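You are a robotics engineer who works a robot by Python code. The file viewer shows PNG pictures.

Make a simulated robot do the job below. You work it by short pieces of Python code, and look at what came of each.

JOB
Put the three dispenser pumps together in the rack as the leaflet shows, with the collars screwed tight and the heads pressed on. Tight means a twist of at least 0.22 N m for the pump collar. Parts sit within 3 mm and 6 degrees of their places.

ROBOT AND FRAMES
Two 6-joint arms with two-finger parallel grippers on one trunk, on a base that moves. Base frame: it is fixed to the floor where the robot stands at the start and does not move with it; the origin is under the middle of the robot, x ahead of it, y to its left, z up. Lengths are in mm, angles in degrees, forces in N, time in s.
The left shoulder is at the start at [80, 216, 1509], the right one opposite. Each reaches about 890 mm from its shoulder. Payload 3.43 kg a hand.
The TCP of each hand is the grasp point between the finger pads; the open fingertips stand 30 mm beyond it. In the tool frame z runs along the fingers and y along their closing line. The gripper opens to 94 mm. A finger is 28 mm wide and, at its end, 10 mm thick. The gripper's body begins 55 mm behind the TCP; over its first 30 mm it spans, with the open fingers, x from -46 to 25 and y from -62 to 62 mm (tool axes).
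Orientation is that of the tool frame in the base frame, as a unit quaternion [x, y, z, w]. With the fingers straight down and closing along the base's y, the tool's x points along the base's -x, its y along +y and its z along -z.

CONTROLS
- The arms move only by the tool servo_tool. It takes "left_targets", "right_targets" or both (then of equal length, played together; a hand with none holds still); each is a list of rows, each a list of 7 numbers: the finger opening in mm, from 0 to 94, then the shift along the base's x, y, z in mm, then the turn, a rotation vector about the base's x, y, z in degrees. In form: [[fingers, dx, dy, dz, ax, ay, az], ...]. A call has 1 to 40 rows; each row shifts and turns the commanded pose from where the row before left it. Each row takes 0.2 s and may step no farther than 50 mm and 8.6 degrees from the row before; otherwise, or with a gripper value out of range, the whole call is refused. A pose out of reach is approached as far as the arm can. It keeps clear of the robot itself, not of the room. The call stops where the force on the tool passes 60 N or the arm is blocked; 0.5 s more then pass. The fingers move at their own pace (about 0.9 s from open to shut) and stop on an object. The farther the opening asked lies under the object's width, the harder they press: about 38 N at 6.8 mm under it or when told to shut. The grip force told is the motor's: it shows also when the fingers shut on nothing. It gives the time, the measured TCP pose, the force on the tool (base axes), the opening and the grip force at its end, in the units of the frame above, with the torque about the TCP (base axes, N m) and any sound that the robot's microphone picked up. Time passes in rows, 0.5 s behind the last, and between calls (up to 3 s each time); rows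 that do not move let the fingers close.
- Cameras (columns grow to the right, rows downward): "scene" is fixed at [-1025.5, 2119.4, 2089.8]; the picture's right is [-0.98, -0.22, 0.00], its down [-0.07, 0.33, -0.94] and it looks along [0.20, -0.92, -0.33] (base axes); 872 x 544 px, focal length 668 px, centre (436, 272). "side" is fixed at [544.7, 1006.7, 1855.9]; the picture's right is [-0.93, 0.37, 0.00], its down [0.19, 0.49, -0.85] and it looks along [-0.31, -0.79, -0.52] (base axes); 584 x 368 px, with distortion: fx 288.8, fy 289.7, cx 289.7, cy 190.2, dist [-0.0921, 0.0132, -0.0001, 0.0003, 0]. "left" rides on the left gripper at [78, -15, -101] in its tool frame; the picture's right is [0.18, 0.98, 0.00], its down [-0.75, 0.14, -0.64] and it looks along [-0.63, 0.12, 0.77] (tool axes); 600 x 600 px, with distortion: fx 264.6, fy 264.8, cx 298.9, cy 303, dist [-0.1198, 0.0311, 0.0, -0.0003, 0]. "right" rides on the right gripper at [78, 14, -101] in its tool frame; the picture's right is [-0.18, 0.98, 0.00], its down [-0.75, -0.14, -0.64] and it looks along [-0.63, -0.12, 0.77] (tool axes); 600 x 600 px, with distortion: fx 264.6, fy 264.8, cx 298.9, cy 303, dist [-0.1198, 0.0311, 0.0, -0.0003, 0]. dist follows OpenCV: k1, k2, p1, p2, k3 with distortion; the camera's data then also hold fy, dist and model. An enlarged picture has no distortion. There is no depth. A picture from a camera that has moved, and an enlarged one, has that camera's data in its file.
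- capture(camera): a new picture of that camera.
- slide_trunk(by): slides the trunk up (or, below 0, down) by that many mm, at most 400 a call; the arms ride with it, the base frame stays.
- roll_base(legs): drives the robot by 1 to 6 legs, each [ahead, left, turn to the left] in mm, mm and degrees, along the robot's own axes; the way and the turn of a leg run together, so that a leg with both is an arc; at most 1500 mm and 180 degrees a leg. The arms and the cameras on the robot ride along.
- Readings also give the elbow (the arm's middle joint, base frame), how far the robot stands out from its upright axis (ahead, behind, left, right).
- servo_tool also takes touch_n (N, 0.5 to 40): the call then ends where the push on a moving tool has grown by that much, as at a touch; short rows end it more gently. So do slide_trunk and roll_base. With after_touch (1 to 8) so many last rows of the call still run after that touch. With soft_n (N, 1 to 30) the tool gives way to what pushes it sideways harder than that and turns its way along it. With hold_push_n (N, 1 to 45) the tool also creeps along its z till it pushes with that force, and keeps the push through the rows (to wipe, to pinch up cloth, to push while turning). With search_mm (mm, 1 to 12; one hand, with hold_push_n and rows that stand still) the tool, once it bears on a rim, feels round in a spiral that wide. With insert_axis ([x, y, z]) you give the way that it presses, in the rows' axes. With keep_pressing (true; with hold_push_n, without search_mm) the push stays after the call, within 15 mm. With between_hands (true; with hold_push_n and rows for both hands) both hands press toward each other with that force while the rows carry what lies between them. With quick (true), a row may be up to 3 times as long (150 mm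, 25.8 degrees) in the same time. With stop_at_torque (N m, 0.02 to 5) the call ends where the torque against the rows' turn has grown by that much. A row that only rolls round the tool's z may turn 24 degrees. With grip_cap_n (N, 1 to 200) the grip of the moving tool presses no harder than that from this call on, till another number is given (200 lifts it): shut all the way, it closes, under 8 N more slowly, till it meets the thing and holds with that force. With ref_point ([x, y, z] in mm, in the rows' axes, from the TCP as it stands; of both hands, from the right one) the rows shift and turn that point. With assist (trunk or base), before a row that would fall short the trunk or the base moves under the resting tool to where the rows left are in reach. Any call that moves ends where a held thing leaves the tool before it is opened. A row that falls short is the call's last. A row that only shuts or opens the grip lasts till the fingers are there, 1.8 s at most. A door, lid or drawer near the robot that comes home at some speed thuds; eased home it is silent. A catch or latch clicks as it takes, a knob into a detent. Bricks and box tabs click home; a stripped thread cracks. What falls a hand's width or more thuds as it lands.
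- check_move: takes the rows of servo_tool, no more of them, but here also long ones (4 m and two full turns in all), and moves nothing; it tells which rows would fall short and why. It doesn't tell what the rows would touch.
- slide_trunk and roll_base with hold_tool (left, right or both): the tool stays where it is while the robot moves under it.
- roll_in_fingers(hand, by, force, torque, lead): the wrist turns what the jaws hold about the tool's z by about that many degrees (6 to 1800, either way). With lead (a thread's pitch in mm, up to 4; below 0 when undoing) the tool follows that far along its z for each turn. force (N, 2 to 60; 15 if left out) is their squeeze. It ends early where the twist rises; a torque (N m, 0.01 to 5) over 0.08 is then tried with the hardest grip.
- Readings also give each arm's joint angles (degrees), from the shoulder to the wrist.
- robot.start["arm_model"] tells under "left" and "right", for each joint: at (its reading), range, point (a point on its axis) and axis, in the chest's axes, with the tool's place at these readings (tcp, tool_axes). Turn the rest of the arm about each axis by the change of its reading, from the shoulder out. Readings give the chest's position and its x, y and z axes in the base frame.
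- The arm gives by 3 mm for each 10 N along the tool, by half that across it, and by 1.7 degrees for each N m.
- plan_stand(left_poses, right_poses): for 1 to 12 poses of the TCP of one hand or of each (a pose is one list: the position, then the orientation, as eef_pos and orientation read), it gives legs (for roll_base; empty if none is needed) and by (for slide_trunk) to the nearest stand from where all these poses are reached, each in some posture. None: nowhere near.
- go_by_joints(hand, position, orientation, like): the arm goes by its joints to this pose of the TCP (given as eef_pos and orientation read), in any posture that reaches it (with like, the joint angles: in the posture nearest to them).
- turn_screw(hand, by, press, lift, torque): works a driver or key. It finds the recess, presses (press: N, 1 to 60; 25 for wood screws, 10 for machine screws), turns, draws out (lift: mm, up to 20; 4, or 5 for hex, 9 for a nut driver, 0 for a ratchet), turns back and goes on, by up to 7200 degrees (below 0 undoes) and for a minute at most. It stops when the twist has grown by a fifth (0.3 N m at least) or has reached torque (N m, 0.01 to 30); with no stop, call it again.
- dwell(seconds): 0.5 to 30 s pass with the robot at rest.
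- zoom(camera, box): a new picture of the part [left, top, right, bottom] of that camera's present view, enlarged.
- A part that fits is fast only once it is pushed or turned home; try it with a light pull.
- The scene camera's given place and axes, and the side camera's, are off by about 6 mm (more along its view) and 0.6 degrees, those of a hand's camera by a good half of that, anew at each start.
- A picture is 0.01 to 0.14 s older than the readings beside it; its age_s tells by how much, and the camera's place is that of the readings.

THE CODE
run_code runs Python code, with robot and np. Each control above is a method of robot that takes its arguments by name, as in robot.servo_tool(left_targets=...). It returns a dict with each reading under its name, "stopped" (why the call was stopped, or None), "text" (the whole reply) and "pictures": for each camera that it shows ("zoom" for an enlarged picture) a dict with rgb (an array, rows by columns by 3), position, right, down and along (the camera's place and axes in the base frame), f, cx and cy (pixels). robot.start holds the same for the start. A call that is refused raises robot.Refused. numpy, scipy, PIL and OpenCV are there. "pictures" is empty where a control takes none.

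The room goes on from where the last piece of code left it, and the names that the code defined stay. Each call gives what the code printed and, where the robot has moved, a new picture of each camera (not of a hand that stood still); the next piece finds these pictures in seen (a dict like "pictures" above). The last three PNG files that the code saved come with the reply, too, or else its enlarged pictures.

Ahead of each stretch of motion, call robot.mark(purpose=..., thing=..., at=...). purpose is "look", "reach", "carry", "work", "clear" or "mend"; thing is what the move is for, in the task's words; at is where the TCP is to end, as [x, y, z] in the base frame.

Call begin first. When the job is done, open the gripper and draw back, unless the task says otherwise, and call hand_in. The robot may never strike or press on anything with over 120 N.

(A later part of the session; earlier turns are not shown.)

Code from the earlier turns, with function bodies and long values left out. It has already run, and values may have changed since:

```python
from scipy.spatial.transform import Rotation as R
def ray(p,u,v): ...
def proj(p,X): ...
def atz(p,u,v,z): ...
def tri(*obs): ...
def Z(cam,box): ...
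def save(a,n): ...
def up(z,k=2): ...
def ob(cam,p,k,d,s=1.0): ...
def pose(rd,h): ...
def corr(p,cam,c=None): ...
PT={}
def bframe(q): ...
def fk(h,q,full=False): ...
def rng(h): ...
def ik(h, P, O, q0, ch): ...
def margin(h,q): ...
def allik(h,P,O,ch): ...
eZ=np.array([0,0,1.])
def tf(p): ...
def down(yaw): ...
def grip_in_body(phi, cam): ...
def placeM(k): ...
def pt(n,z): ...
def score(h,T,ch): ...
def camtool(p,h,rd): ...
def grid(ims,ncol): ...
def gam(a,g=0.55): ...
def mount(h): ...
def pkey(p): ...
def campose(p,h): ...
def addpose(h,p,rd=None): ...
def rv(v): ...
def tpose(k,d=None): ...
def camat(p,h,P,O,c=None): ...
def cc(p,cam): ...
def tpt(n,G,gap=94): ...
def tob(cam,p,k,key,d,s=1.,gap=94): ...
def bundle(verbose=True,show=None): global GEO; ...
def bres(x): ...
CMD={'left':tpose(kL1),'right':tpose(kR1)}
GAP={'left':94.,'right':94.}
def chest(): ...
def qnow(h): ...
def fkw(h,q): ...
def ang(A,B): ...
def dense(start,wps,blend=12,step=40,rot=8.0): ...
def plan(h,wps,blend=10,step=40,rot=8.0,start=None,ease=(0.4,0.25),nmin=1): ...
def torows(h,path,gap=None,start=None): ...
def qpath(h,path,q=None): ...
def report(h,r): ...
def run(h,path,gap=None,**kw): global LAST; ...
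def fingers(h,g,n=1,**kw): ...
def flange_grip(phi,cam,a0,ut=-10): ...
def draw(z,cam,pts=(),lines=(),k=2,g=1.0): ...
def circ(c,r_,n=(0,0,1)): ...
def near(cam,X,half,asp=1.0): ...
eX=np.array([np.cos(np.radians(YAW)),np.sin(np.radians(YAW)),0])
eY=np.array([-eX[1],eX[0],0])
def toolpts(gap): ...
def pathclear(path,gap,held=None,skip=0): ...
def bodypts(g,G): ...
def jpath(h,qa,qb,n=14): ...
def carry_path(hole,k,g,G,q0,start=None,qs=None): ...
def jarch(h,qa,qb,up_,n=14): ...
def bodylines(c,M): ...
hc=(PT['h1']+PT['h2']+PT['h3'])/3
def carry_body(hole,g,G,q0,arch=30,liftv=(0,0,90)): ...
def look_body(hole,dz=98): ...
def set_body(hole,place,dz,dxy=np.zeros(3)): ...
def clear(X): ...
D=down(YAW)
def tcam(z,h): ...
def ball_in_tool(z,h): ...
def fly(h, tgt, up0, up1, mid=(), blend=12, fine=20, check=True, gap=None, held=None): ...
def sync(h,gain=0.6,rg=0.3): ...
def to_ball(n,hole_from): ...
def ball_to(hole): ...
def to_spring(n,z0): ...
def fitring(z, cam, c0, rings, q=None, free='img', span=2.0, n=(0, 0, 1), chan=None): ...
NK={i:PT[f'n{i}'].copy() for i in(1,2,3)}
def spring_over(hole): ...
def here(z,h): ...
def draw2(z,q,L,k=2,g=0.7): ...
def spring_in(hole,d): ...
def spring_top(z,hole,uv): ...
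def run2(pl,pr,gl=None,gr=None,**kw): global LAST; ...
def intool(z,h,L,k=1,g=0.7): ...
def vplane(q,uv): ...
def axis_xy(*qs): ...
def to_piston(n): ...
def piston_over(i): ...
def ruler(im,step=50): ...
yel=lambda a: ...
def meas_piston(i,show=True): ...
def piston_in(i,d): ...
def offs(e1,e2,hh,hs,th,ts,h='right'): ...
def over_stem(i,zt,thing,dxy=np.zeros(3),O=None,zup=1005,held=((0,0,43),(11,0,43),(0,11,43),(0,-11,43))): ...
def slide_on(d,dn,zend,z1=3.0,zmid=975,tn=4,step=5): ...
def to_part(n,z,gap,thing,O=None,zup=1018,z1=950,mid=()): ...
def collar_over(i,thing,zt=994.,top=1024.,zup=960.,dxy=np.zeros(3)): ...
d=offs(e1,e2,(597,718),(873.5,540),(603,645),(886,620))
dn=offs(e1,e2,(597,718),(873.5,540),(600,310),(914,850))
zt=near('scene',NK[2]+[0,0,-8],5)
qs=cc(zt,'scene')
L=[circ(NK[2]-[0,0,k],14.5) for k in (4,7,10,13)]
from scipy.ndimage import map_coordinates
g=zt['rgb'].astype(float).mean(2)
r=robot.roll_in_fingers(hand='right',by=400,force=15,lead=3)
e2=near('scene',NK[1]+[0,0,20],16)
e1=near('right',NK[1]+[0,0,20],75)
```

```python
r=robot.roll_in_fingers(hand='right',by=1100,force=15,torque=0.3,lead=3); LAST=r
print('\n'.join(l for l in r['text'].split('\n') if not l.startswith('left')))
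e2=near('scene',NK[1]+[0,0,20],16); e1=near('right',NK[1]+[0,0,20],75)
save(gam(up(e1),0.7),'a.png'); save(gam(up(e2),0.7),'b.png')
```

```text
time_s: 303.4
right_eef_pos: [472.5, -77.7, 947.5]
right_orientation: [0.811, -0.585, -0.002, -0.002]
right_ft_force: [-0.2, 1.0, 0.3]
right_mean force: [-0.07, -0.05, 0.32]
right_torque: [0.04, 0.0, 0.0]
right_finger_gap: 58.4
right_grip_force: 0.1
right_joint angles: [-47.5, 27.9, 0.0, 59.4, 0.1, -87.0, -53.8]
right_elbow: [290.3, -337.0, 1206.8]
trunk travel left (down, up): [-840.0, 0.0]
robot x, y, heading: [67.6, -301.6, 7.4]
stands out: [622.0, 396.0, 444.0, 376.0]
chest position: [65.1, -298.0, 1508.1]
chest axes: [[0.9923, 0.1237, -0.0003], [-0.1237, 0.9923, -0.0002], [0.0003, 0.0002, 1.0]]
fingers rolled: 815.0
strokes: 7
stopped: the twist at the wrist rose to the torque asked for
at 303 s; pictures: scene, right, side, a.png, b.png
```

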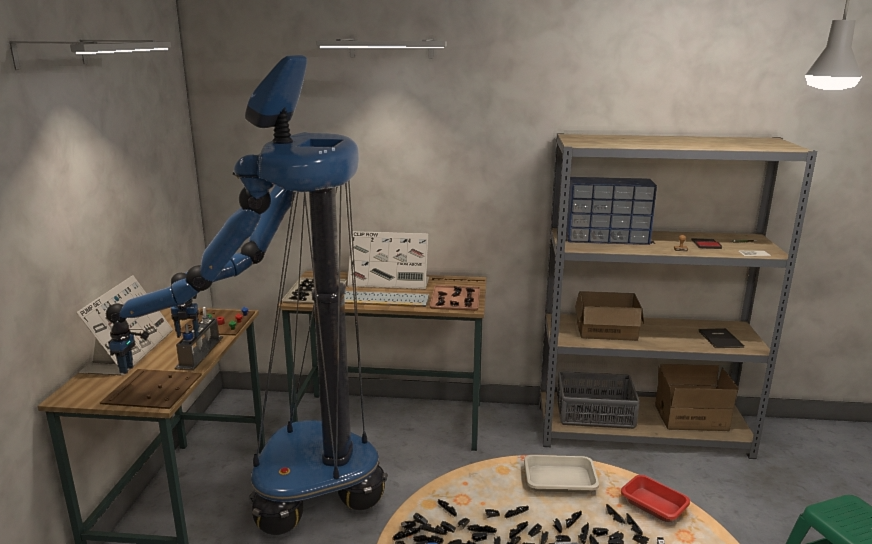

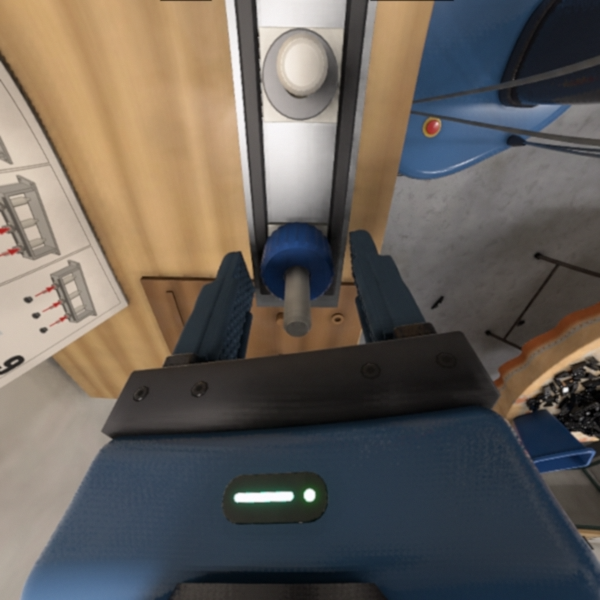

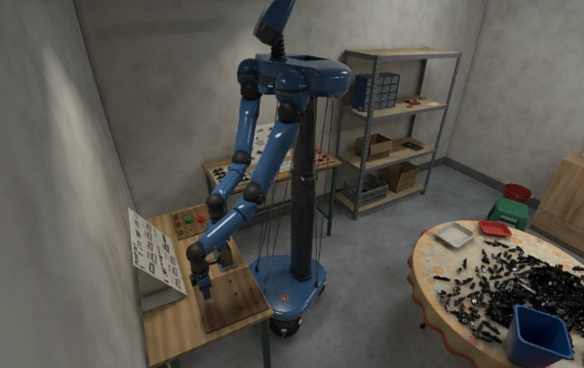

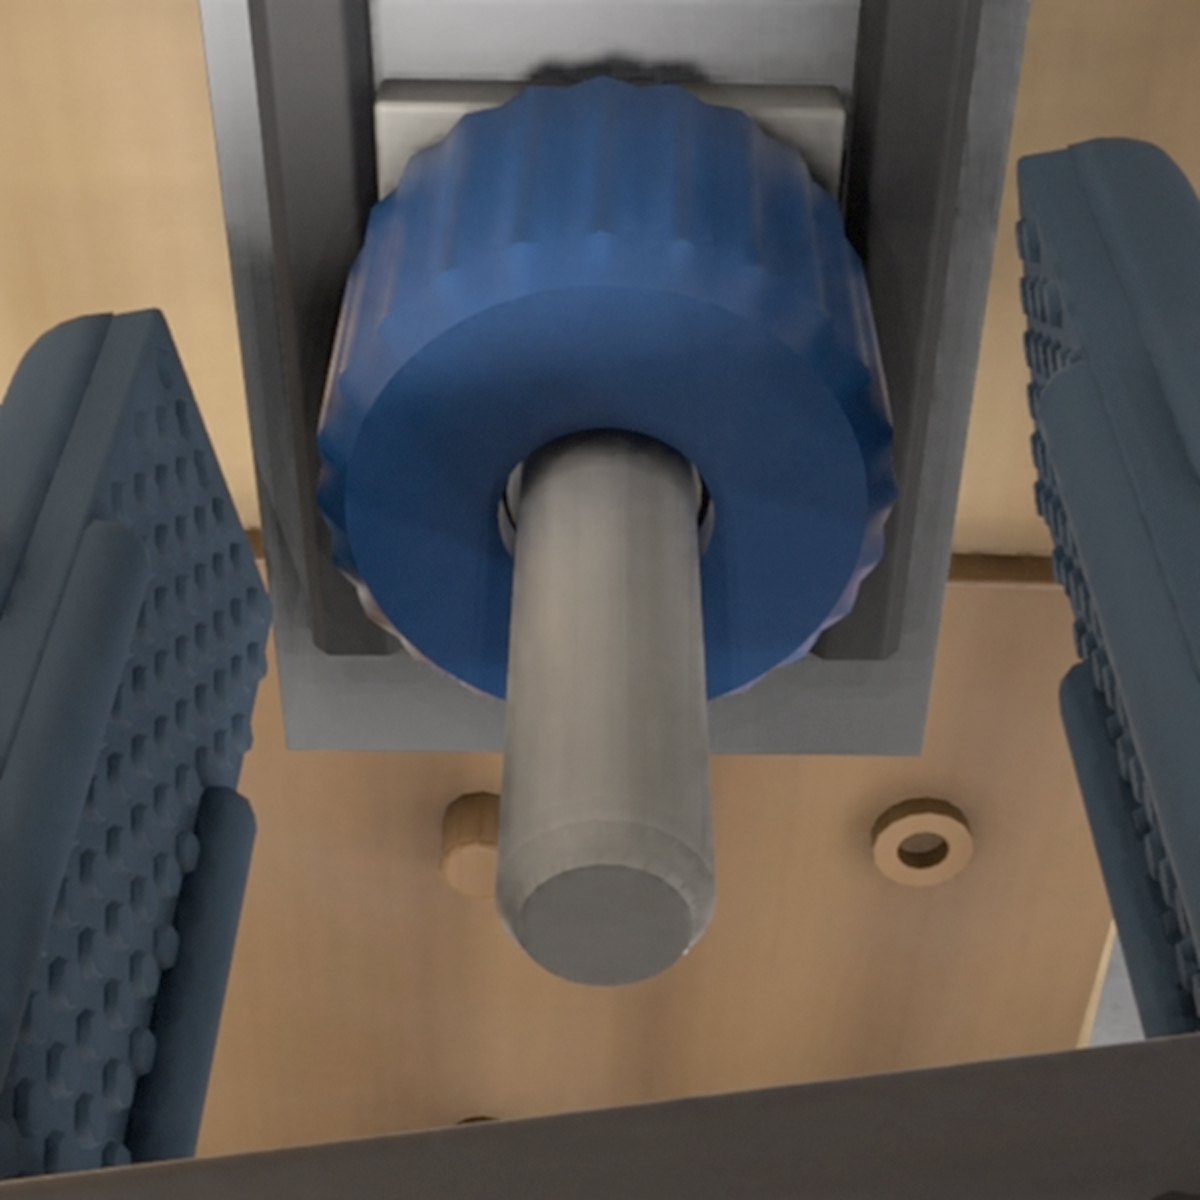

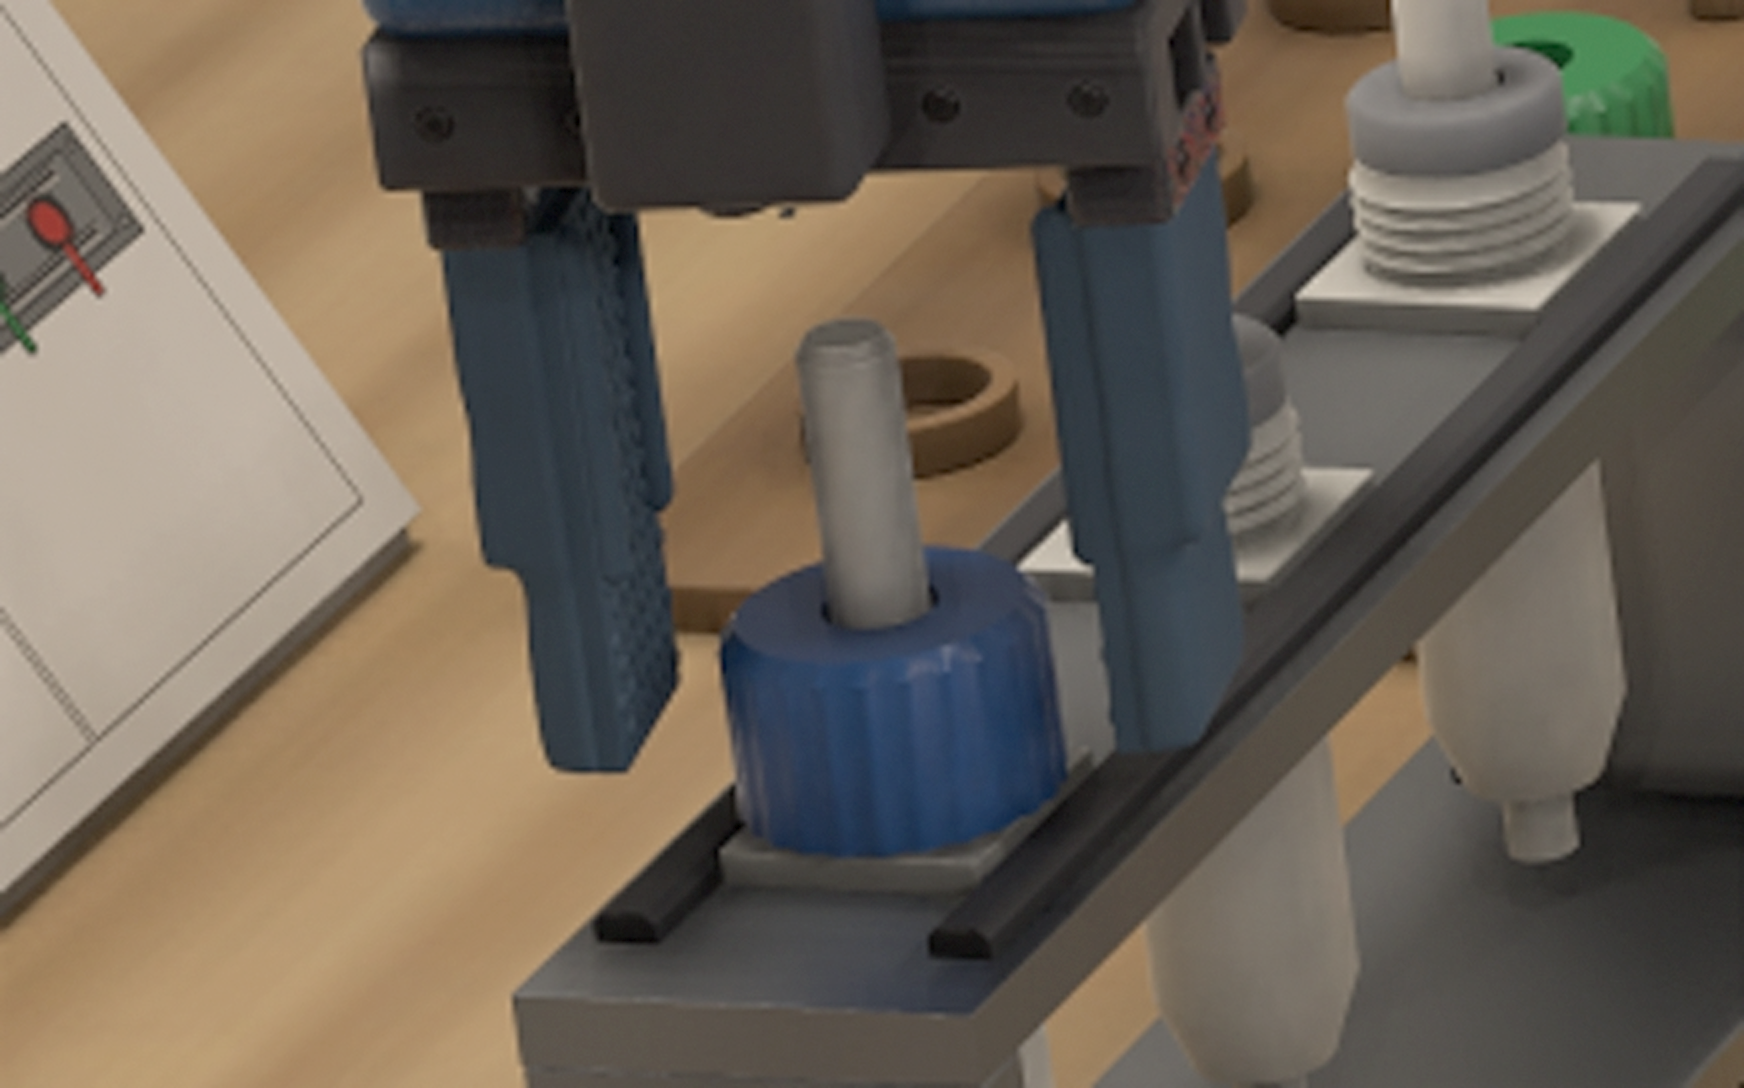

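```python
def yawof(O):
    return np.degrees(R.from_matrix(O@D.T).as_rotvec())[2]
def Dz(a): return rv(np.array([0,0,float(a)]))@D
def resync():
    P,Q=pose(LAST,'right'); O=Q.as_matrix(); CMD['right']=(np.array(P,float),Dz(yawof(O))); GAP['right']=float(round(LAST['right_finger_gap'])); print('resync',P,yawof(O),np.degrees(R.from_matrix(O@CMD['right'][1].T).as_rotvec()))
resync()
c,uv,s=fitring(e1,'right',np.r_[NK[1][:2],935],[(17.3,0,0)],span=3); print(c,s)
for zt_ in (934,935,936):
    pass
qs=cc(e2,'scene')
save(draw2(e2,qs,[circ(np.r_[NK[1][:2],935.],17.3),circ(np.r_[NK[1][:2],908.],19.3),circ(np.r_[NK[1][:2],971.],4.7)]),'a.png')
def fly2(pts,a0,a1,blend=8,f0=0,f1=-2,ease=(0.35,0.2)):
    P0=CMD['right'][0]; pts=[np.array(p,float) for p in pts]; L=np.r_[0,np.cumsum(np.linalg.norm(np.diff([P0]+pts,axis=0),axis=1))]
    fr=np.clip((L[1:]-L[f0])/(L[f1]-L[f0]),0,1)
    path=plan('right',[(p,Dz(a0+(a1-a0)*f)) for p,f in zip(pts,fr)],blend=blend,ease=ease)
    Q,w=qpath('right',path); t=robot.check_move(right_targets=torows('right',path))['text']; print(len(path),'rows; margin',w[0],t)
    if not t.startswith('every'): raise RuntimeError(t)
    return path
P0=CMD['right'][0]; n='cG'
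path=fly2([np.r_[P0[:2],1018],np.r_[(hc+55*eX-60*eY)[:2],1018],np.r_[(hc+75*eX-170*eY)[:2],1003],np.r_[PT[n][:2],915],np.r_[PT[n][:2],847]],yawof(CMD['right'][1]),0)
print(np.array([p for p,o in path[:6]])-P0,pathclear(path[:-3],58,skip=4))
```

```text
resync [472.5 -77.7 947.5] 101.4414858595885 [0.32 0.05 0.  ]
[472.37 -79.85 935.  ] 0.3992796703939506
18 rows; margin 10.2 every row is in reach
[[   0.      0.     13.25]
 [   0.     -0.     39.74]
 [   3.62   -7.02   69.69]
 [  20.59  -39.93   70.5 ]
 [  37.94  -73.57   70.5 ]
 [  55.28 -107.21   70.5 ]] {'table': (56, 14), 'rack': (64, 10), 'top1': (35, 4), 'top2': (12, 4), 'top3': (10, 7), 'leaf': (157, 12)}
at 303 s; pictures: scene, side, a.png
```

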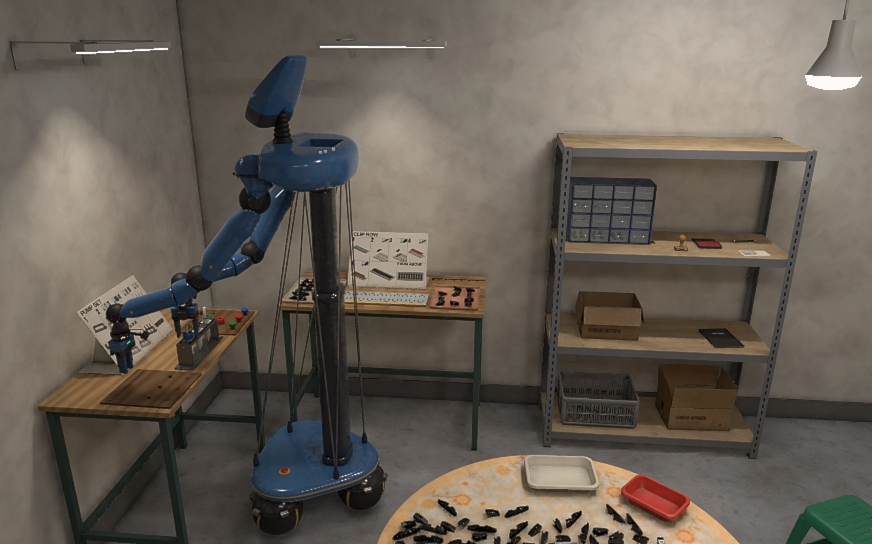

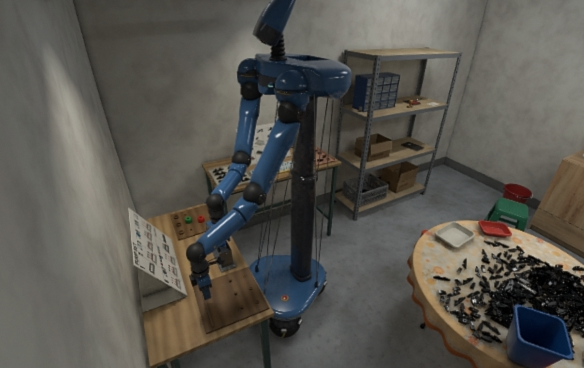

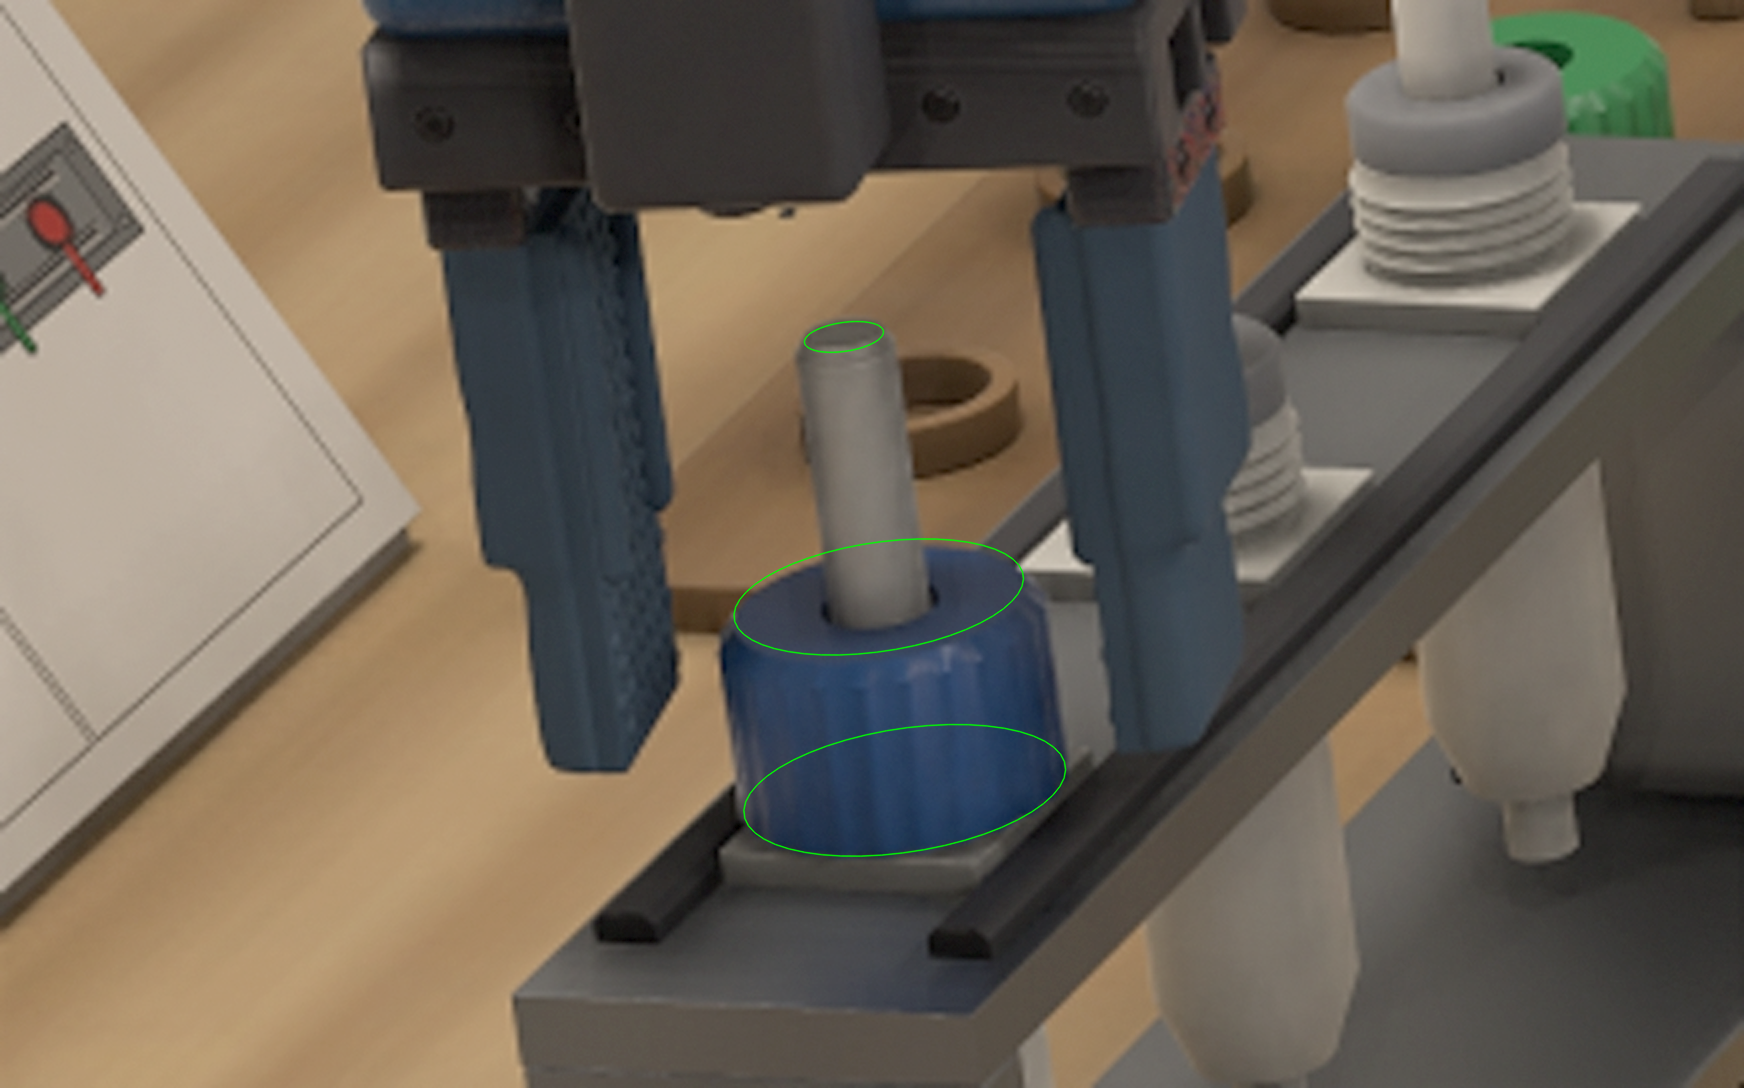

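```python
def go_collar(n,path,thing):
    robot.mark(purpose='reach',thing=thing,at=list(map(float,path[-1][0])))
    r=run('right',path,[58]*4+[54]*(len(path)-4)); sync('right',0.3,0)
    z=near('right',PT[n],75); q=here(z,'right')
    c,uv,s=fitring(z,'right',PT[n],[(7.05,0,1),(17.3,0,-1)],q=q,span=3); d=c-CMD['right'][0]; d[2]=0; print(c,d,s)
    save(draw2(z,q,[circ(c,7.05),circ(c,17.3),circ(c-[0,0,26.5],19.3)]),'a.png')
    return d
d=go_collar('cG',path,'green collar')
```

```text
right t 307.5 stop: None | pos [ 610.3 -459.3  846.9] err [-3.71 -1.59 -0.1 ] rot err [-0.09 -0.46  0.05] F [-0.1, -0.2, 0.2] T [0.01, -0.03, 0.01] gap 54.3 grip 0.0 chest z 1507.9
    ["right joints allow a turn about the tool's z of: [170.0, -170.0]"]
   sync [-2.9  -1.85  0.14] [-0.14 -0.4   0.06]
[ 615.96 -456.92  833.82] [2.82 1.35 0.  ] 0.3891081437777998
at 307 s; pictures: scene, right, side, a.png
```

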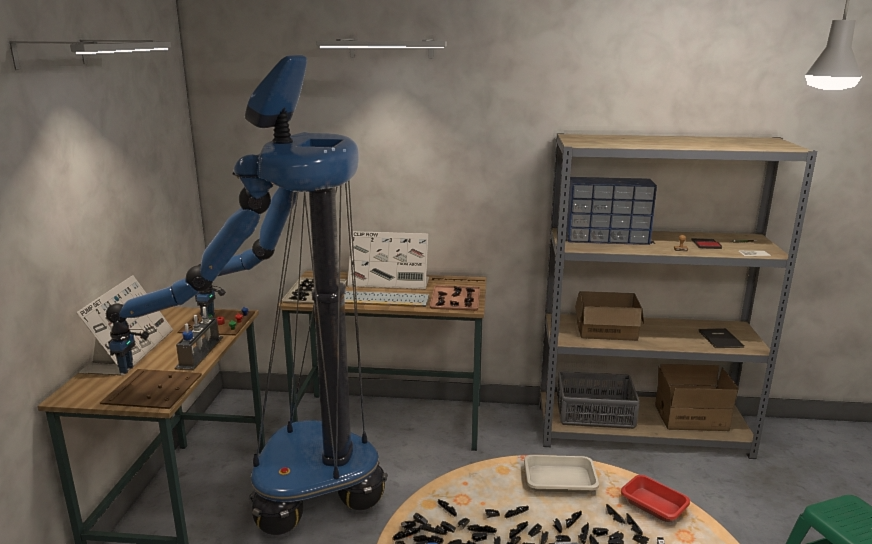

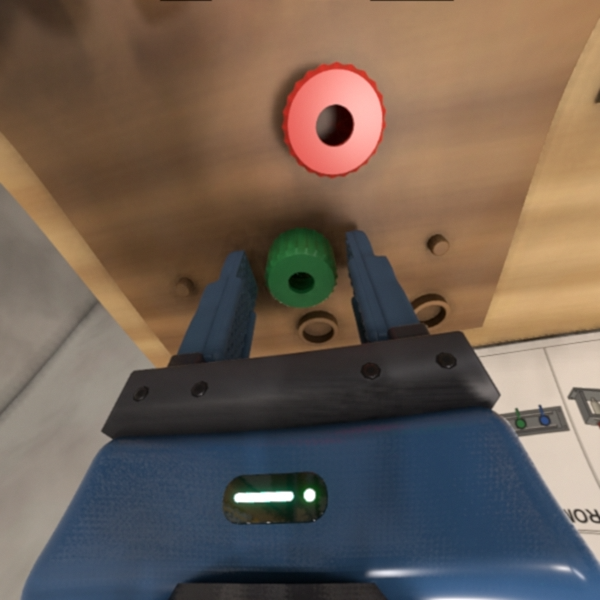

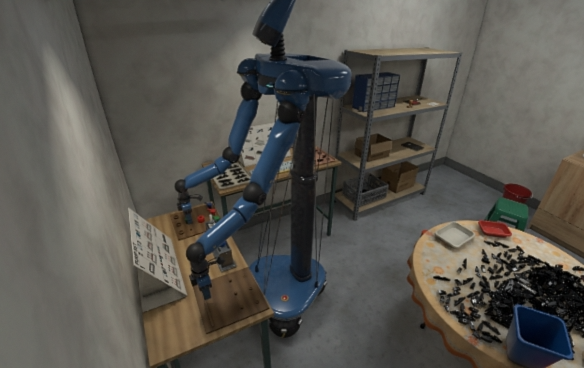

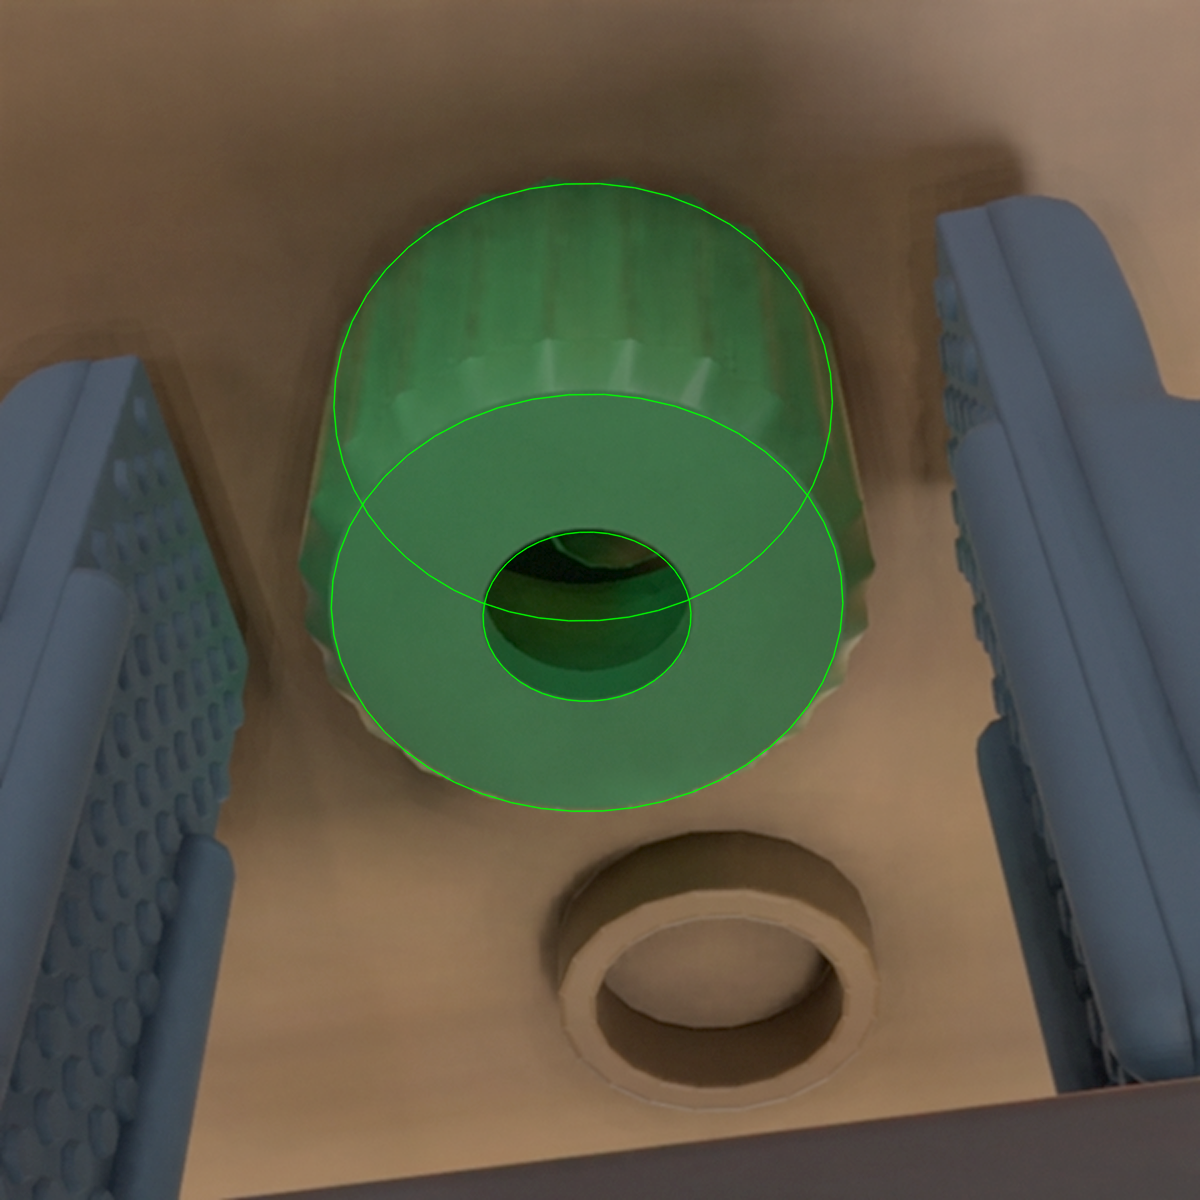

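```python
def take_collar(n,d,tilt=(0,0,0)):
    P=np.r_[PT[n][:2],CMD['right'][0][2]]; CMD['right']=(P-d,rv(np.array(tilt,float))@D)
    r=run('right',[(P,D)]*4,[50,34.5,34.5,34.5] if np.linalg.norm(d)>2 else 34.5)
    z=near('right',CMD['right'][0]-[0,0,13],75)
    save(intool(z,'right',[circ([0,0,13.5],7.05),circ([0,0,13.5],17.3),circ([0,0,40.],19.3)],k=2),'a.png')
take_collar('cG',d,(-0.1,-0.4,0))
```

```text
right t 308.7 stop: None | pos [ 615.3 -457.8  848.5] err [ 1.29 -0.09  1.46] rot err [-0.24  0.1   0.05] F [-0.7, -0.5, -0.5] T [0.0, -0.01, 0.01] gap 37.5 grip 18.0 chest z 1507.9
    ["right joints allow a turn about the tool's z of: [170.0, -170.0]"]
at 309 s; pictures: scene, right, side, a.png
```

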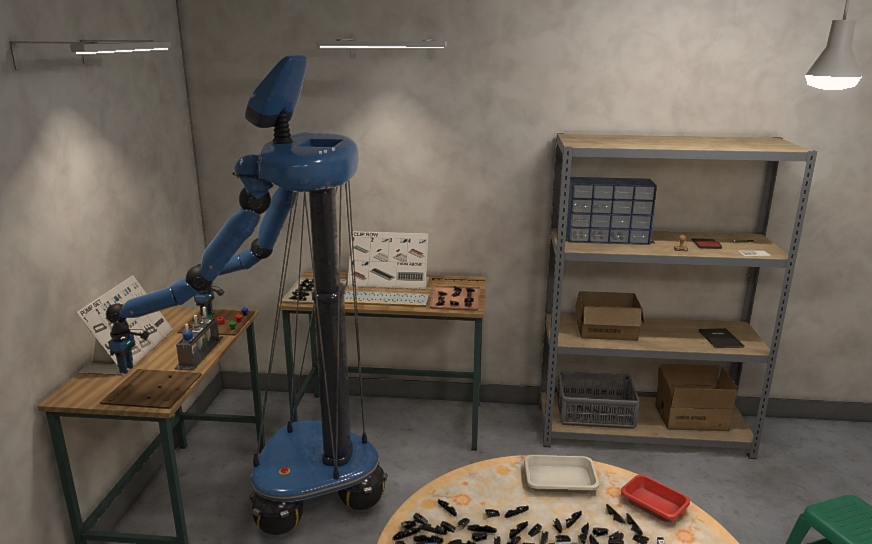

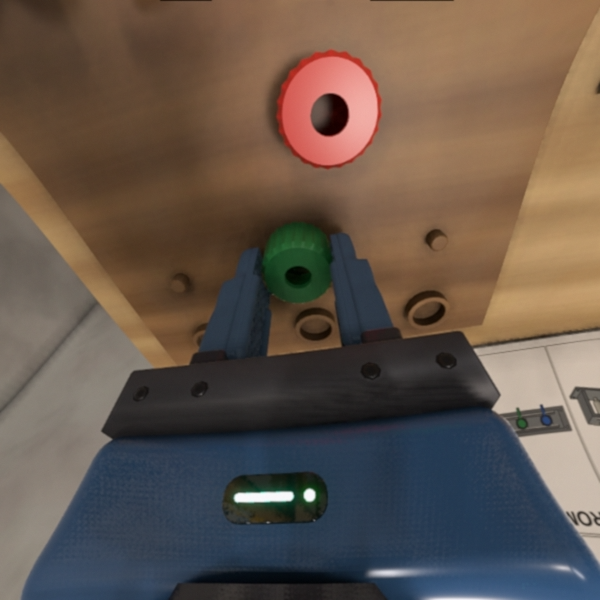

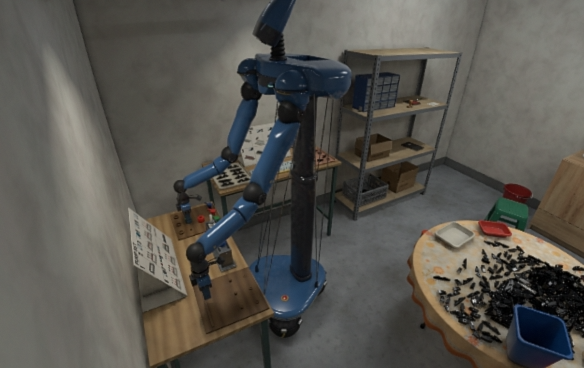

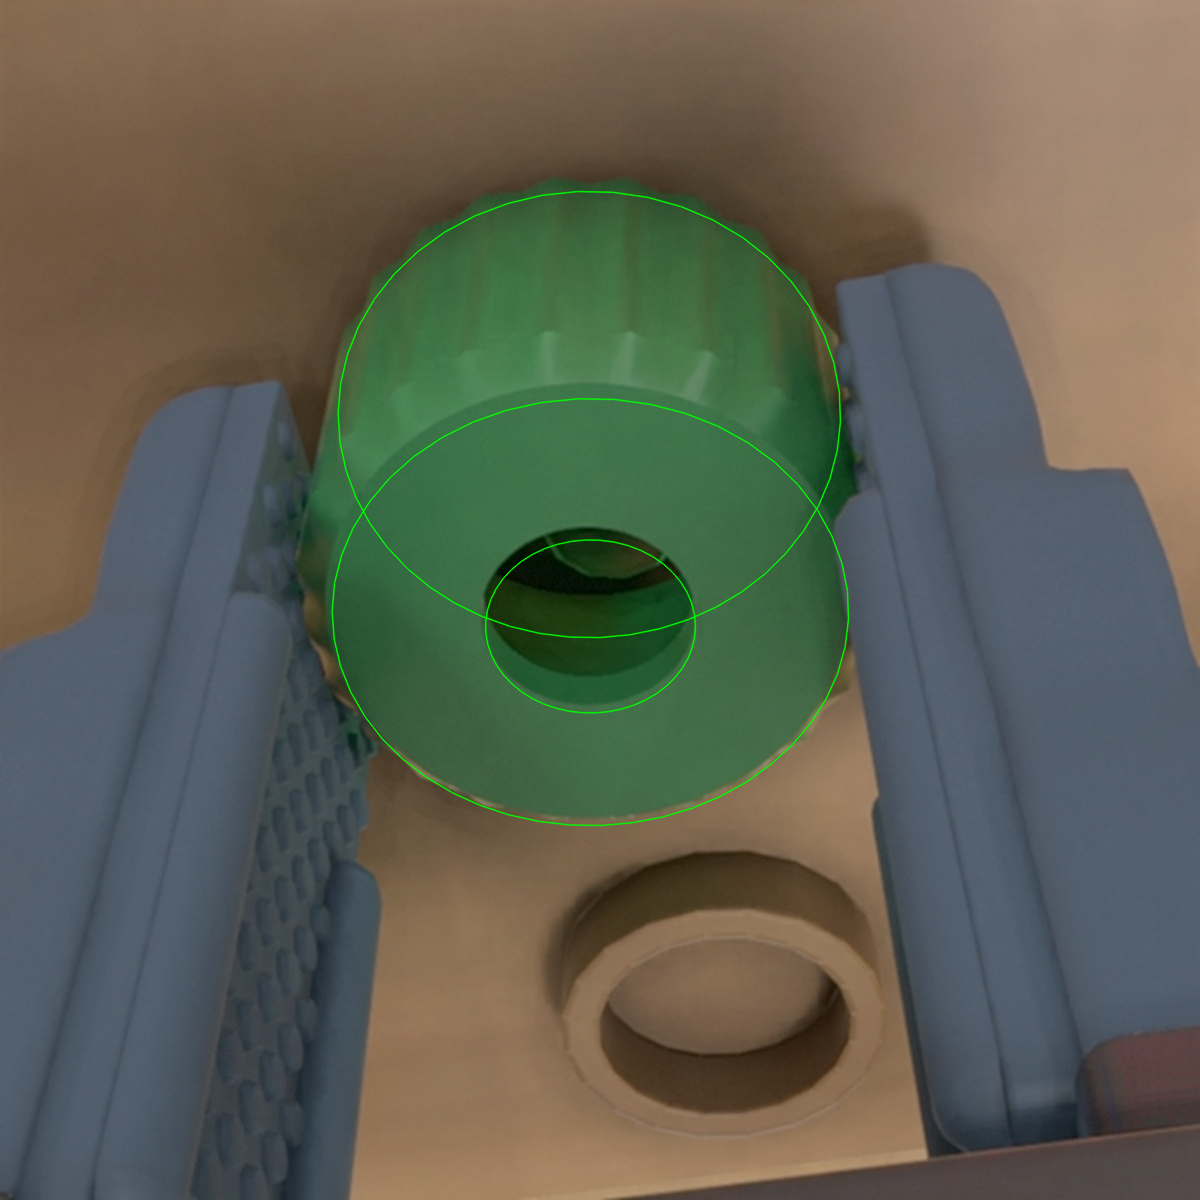

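```python
e1,e2=collar_over(2,'green collar')
save(gam(up(e1),0.7),'a.png'); save(gam(up(e2),0.7),'b.png')
```

```text
15 rows; margin 7.3 every row is in reach
{'table': (112, 3), 'rack': (65, 7), 'top1': (56, 12), 'top2': (7, 12), 'top3': (11, 10), 'leaf': (176, 5)}
right t 312.9 stop: None | pos [ 485.4 -162.4  994.5] err [2.6  1.11 0.5 ] rot err [-0.24  0.1   0.05] F [-0.4, -0.1, -0.4] T [-0.02, 0.02, 0.01] gap 37.5 grip 18.3 chest z 1507.9
    ["right joints allow a turn about the tool's z of: [130.0, -210.0]"]
at 313 s; pictures: scene, right, side, a.png, b.png
```

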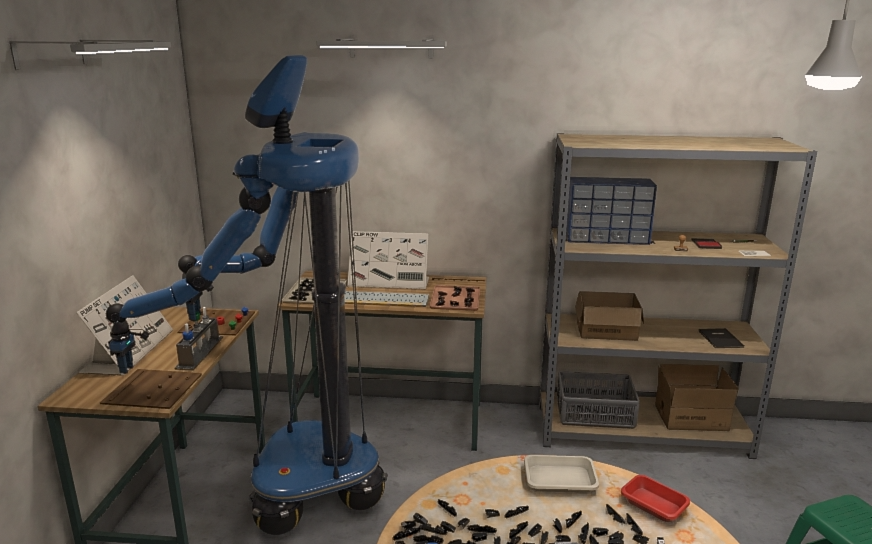

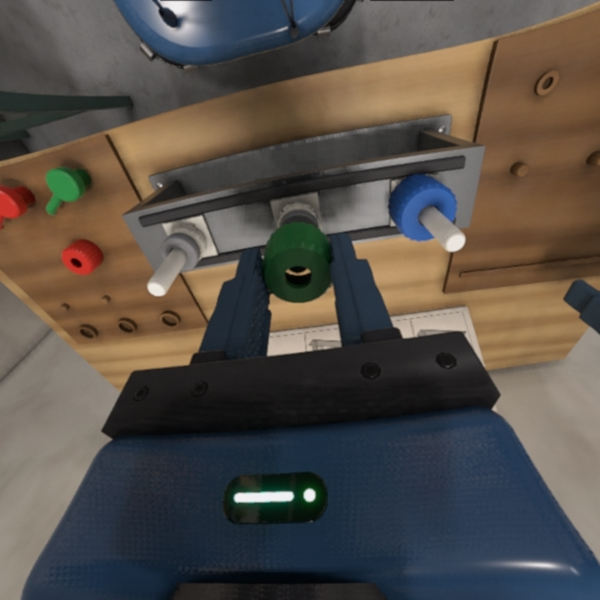

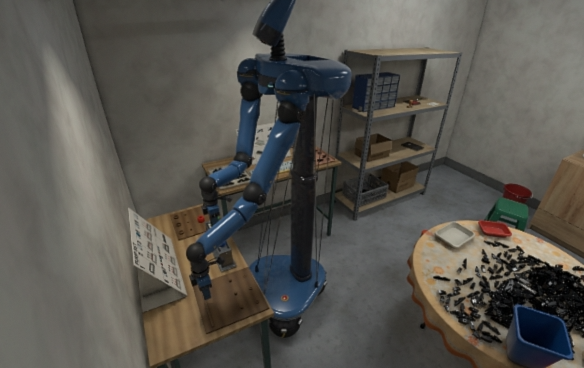

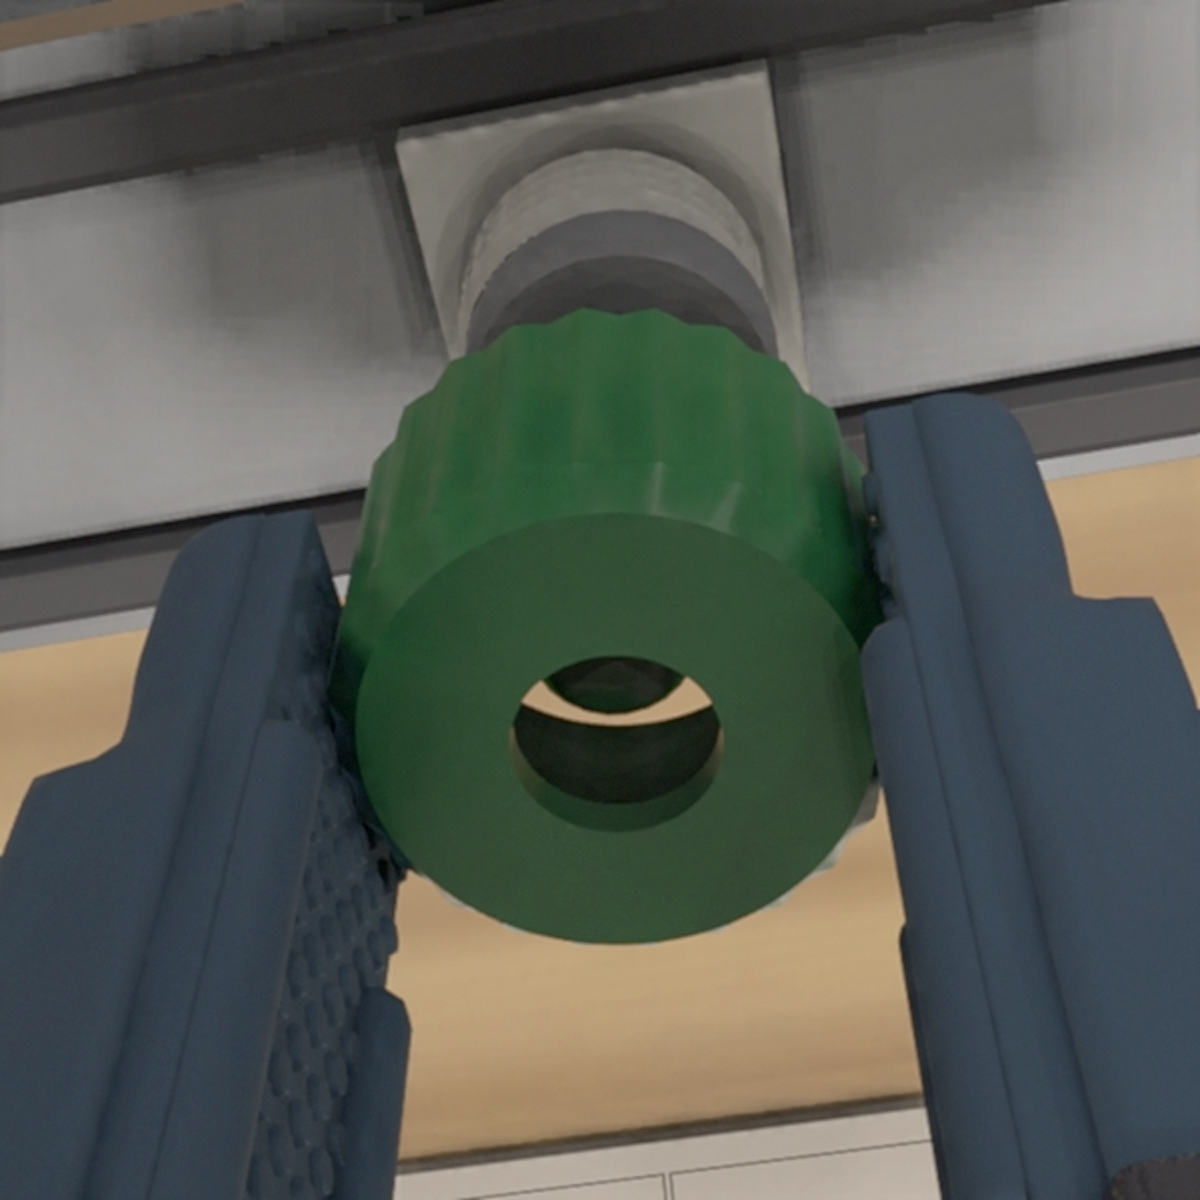

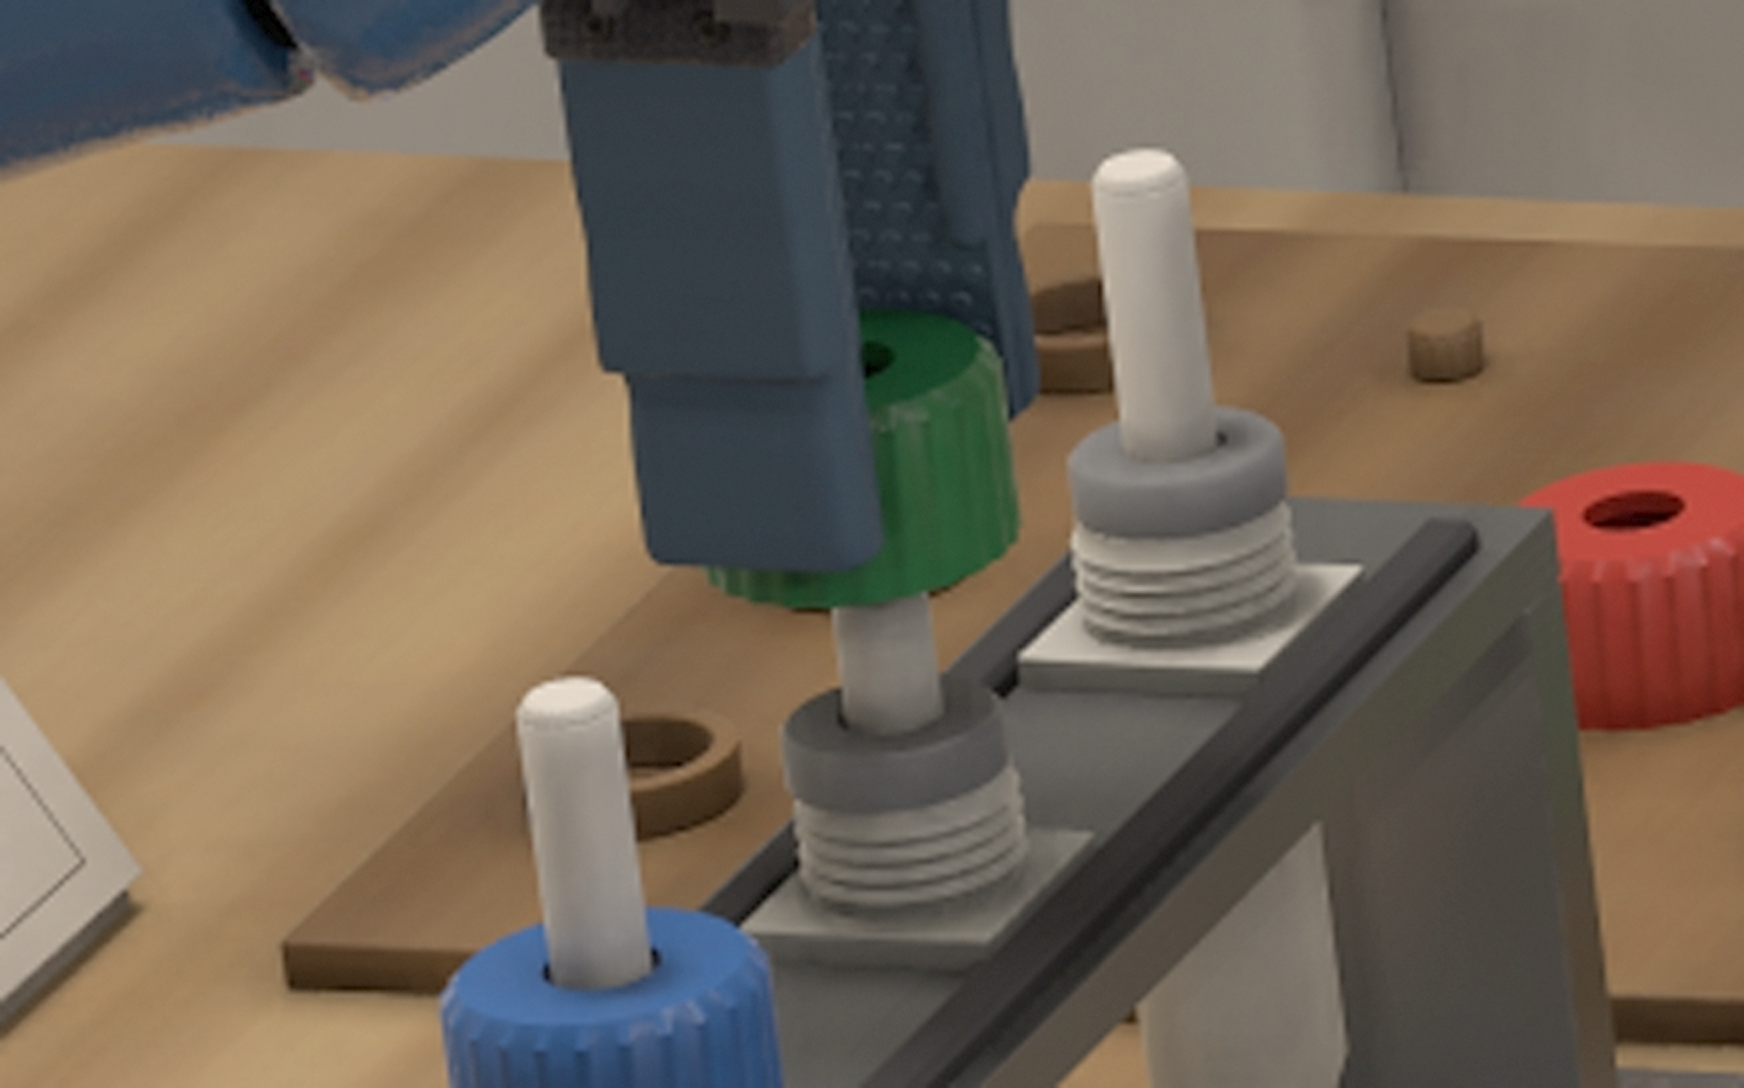

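```python
d=offs(e1,e2,(617,744),(862.5,545),(615,655),(883,620))
dn=offs(e1,e2,(617,744),(862.5,545),(615,310),(911,850))
r=slide_on(d,dn,948,z1=3,zmid=968,tn=4,step=5)
CMD['right']=(CMD['right'][0],D)
e1=near('right',NK[2]+[0,0,25],75); e2=near('scene',NK[2]+[0,0,20],16)
save(gam(up(e1),0.7),'a.png'); save(gam(up(e2),0.7),'b.png')
```

```text
[ 483.61 -162.32] [ 482.09 -162.4 ] [-1.52 -0.07]
[ 483.61 -162.32] [ 482.54 -162.71] [-1.06 -0.38]
right t 315.1 stop: stopped in row 8 (right hand): the force on the tool changed by as much as was asked; the commanded pose now lies on the row's line, as far along as the tool got | pos [ 484.5 -162.6  969.1] err [ 2.76  1.3  21.1 ] rot err [-0.24  0.21  0.05] F [0.0, 0.2, -0.4] T [-0.01, 0.04, -0.02] gap 37.5 grip 17.7 chest z 1507.9
    ["right joints allow a turn about the tool's z of: [130.0, -210.0]", "stopped in row 8 (right hand): the force on the tool changed by as much as was asked; the commanded pose now lies on the row's line, as far along as the tool got"]
at 315 s; pictures: scene, right, side, a.png, b.png
```

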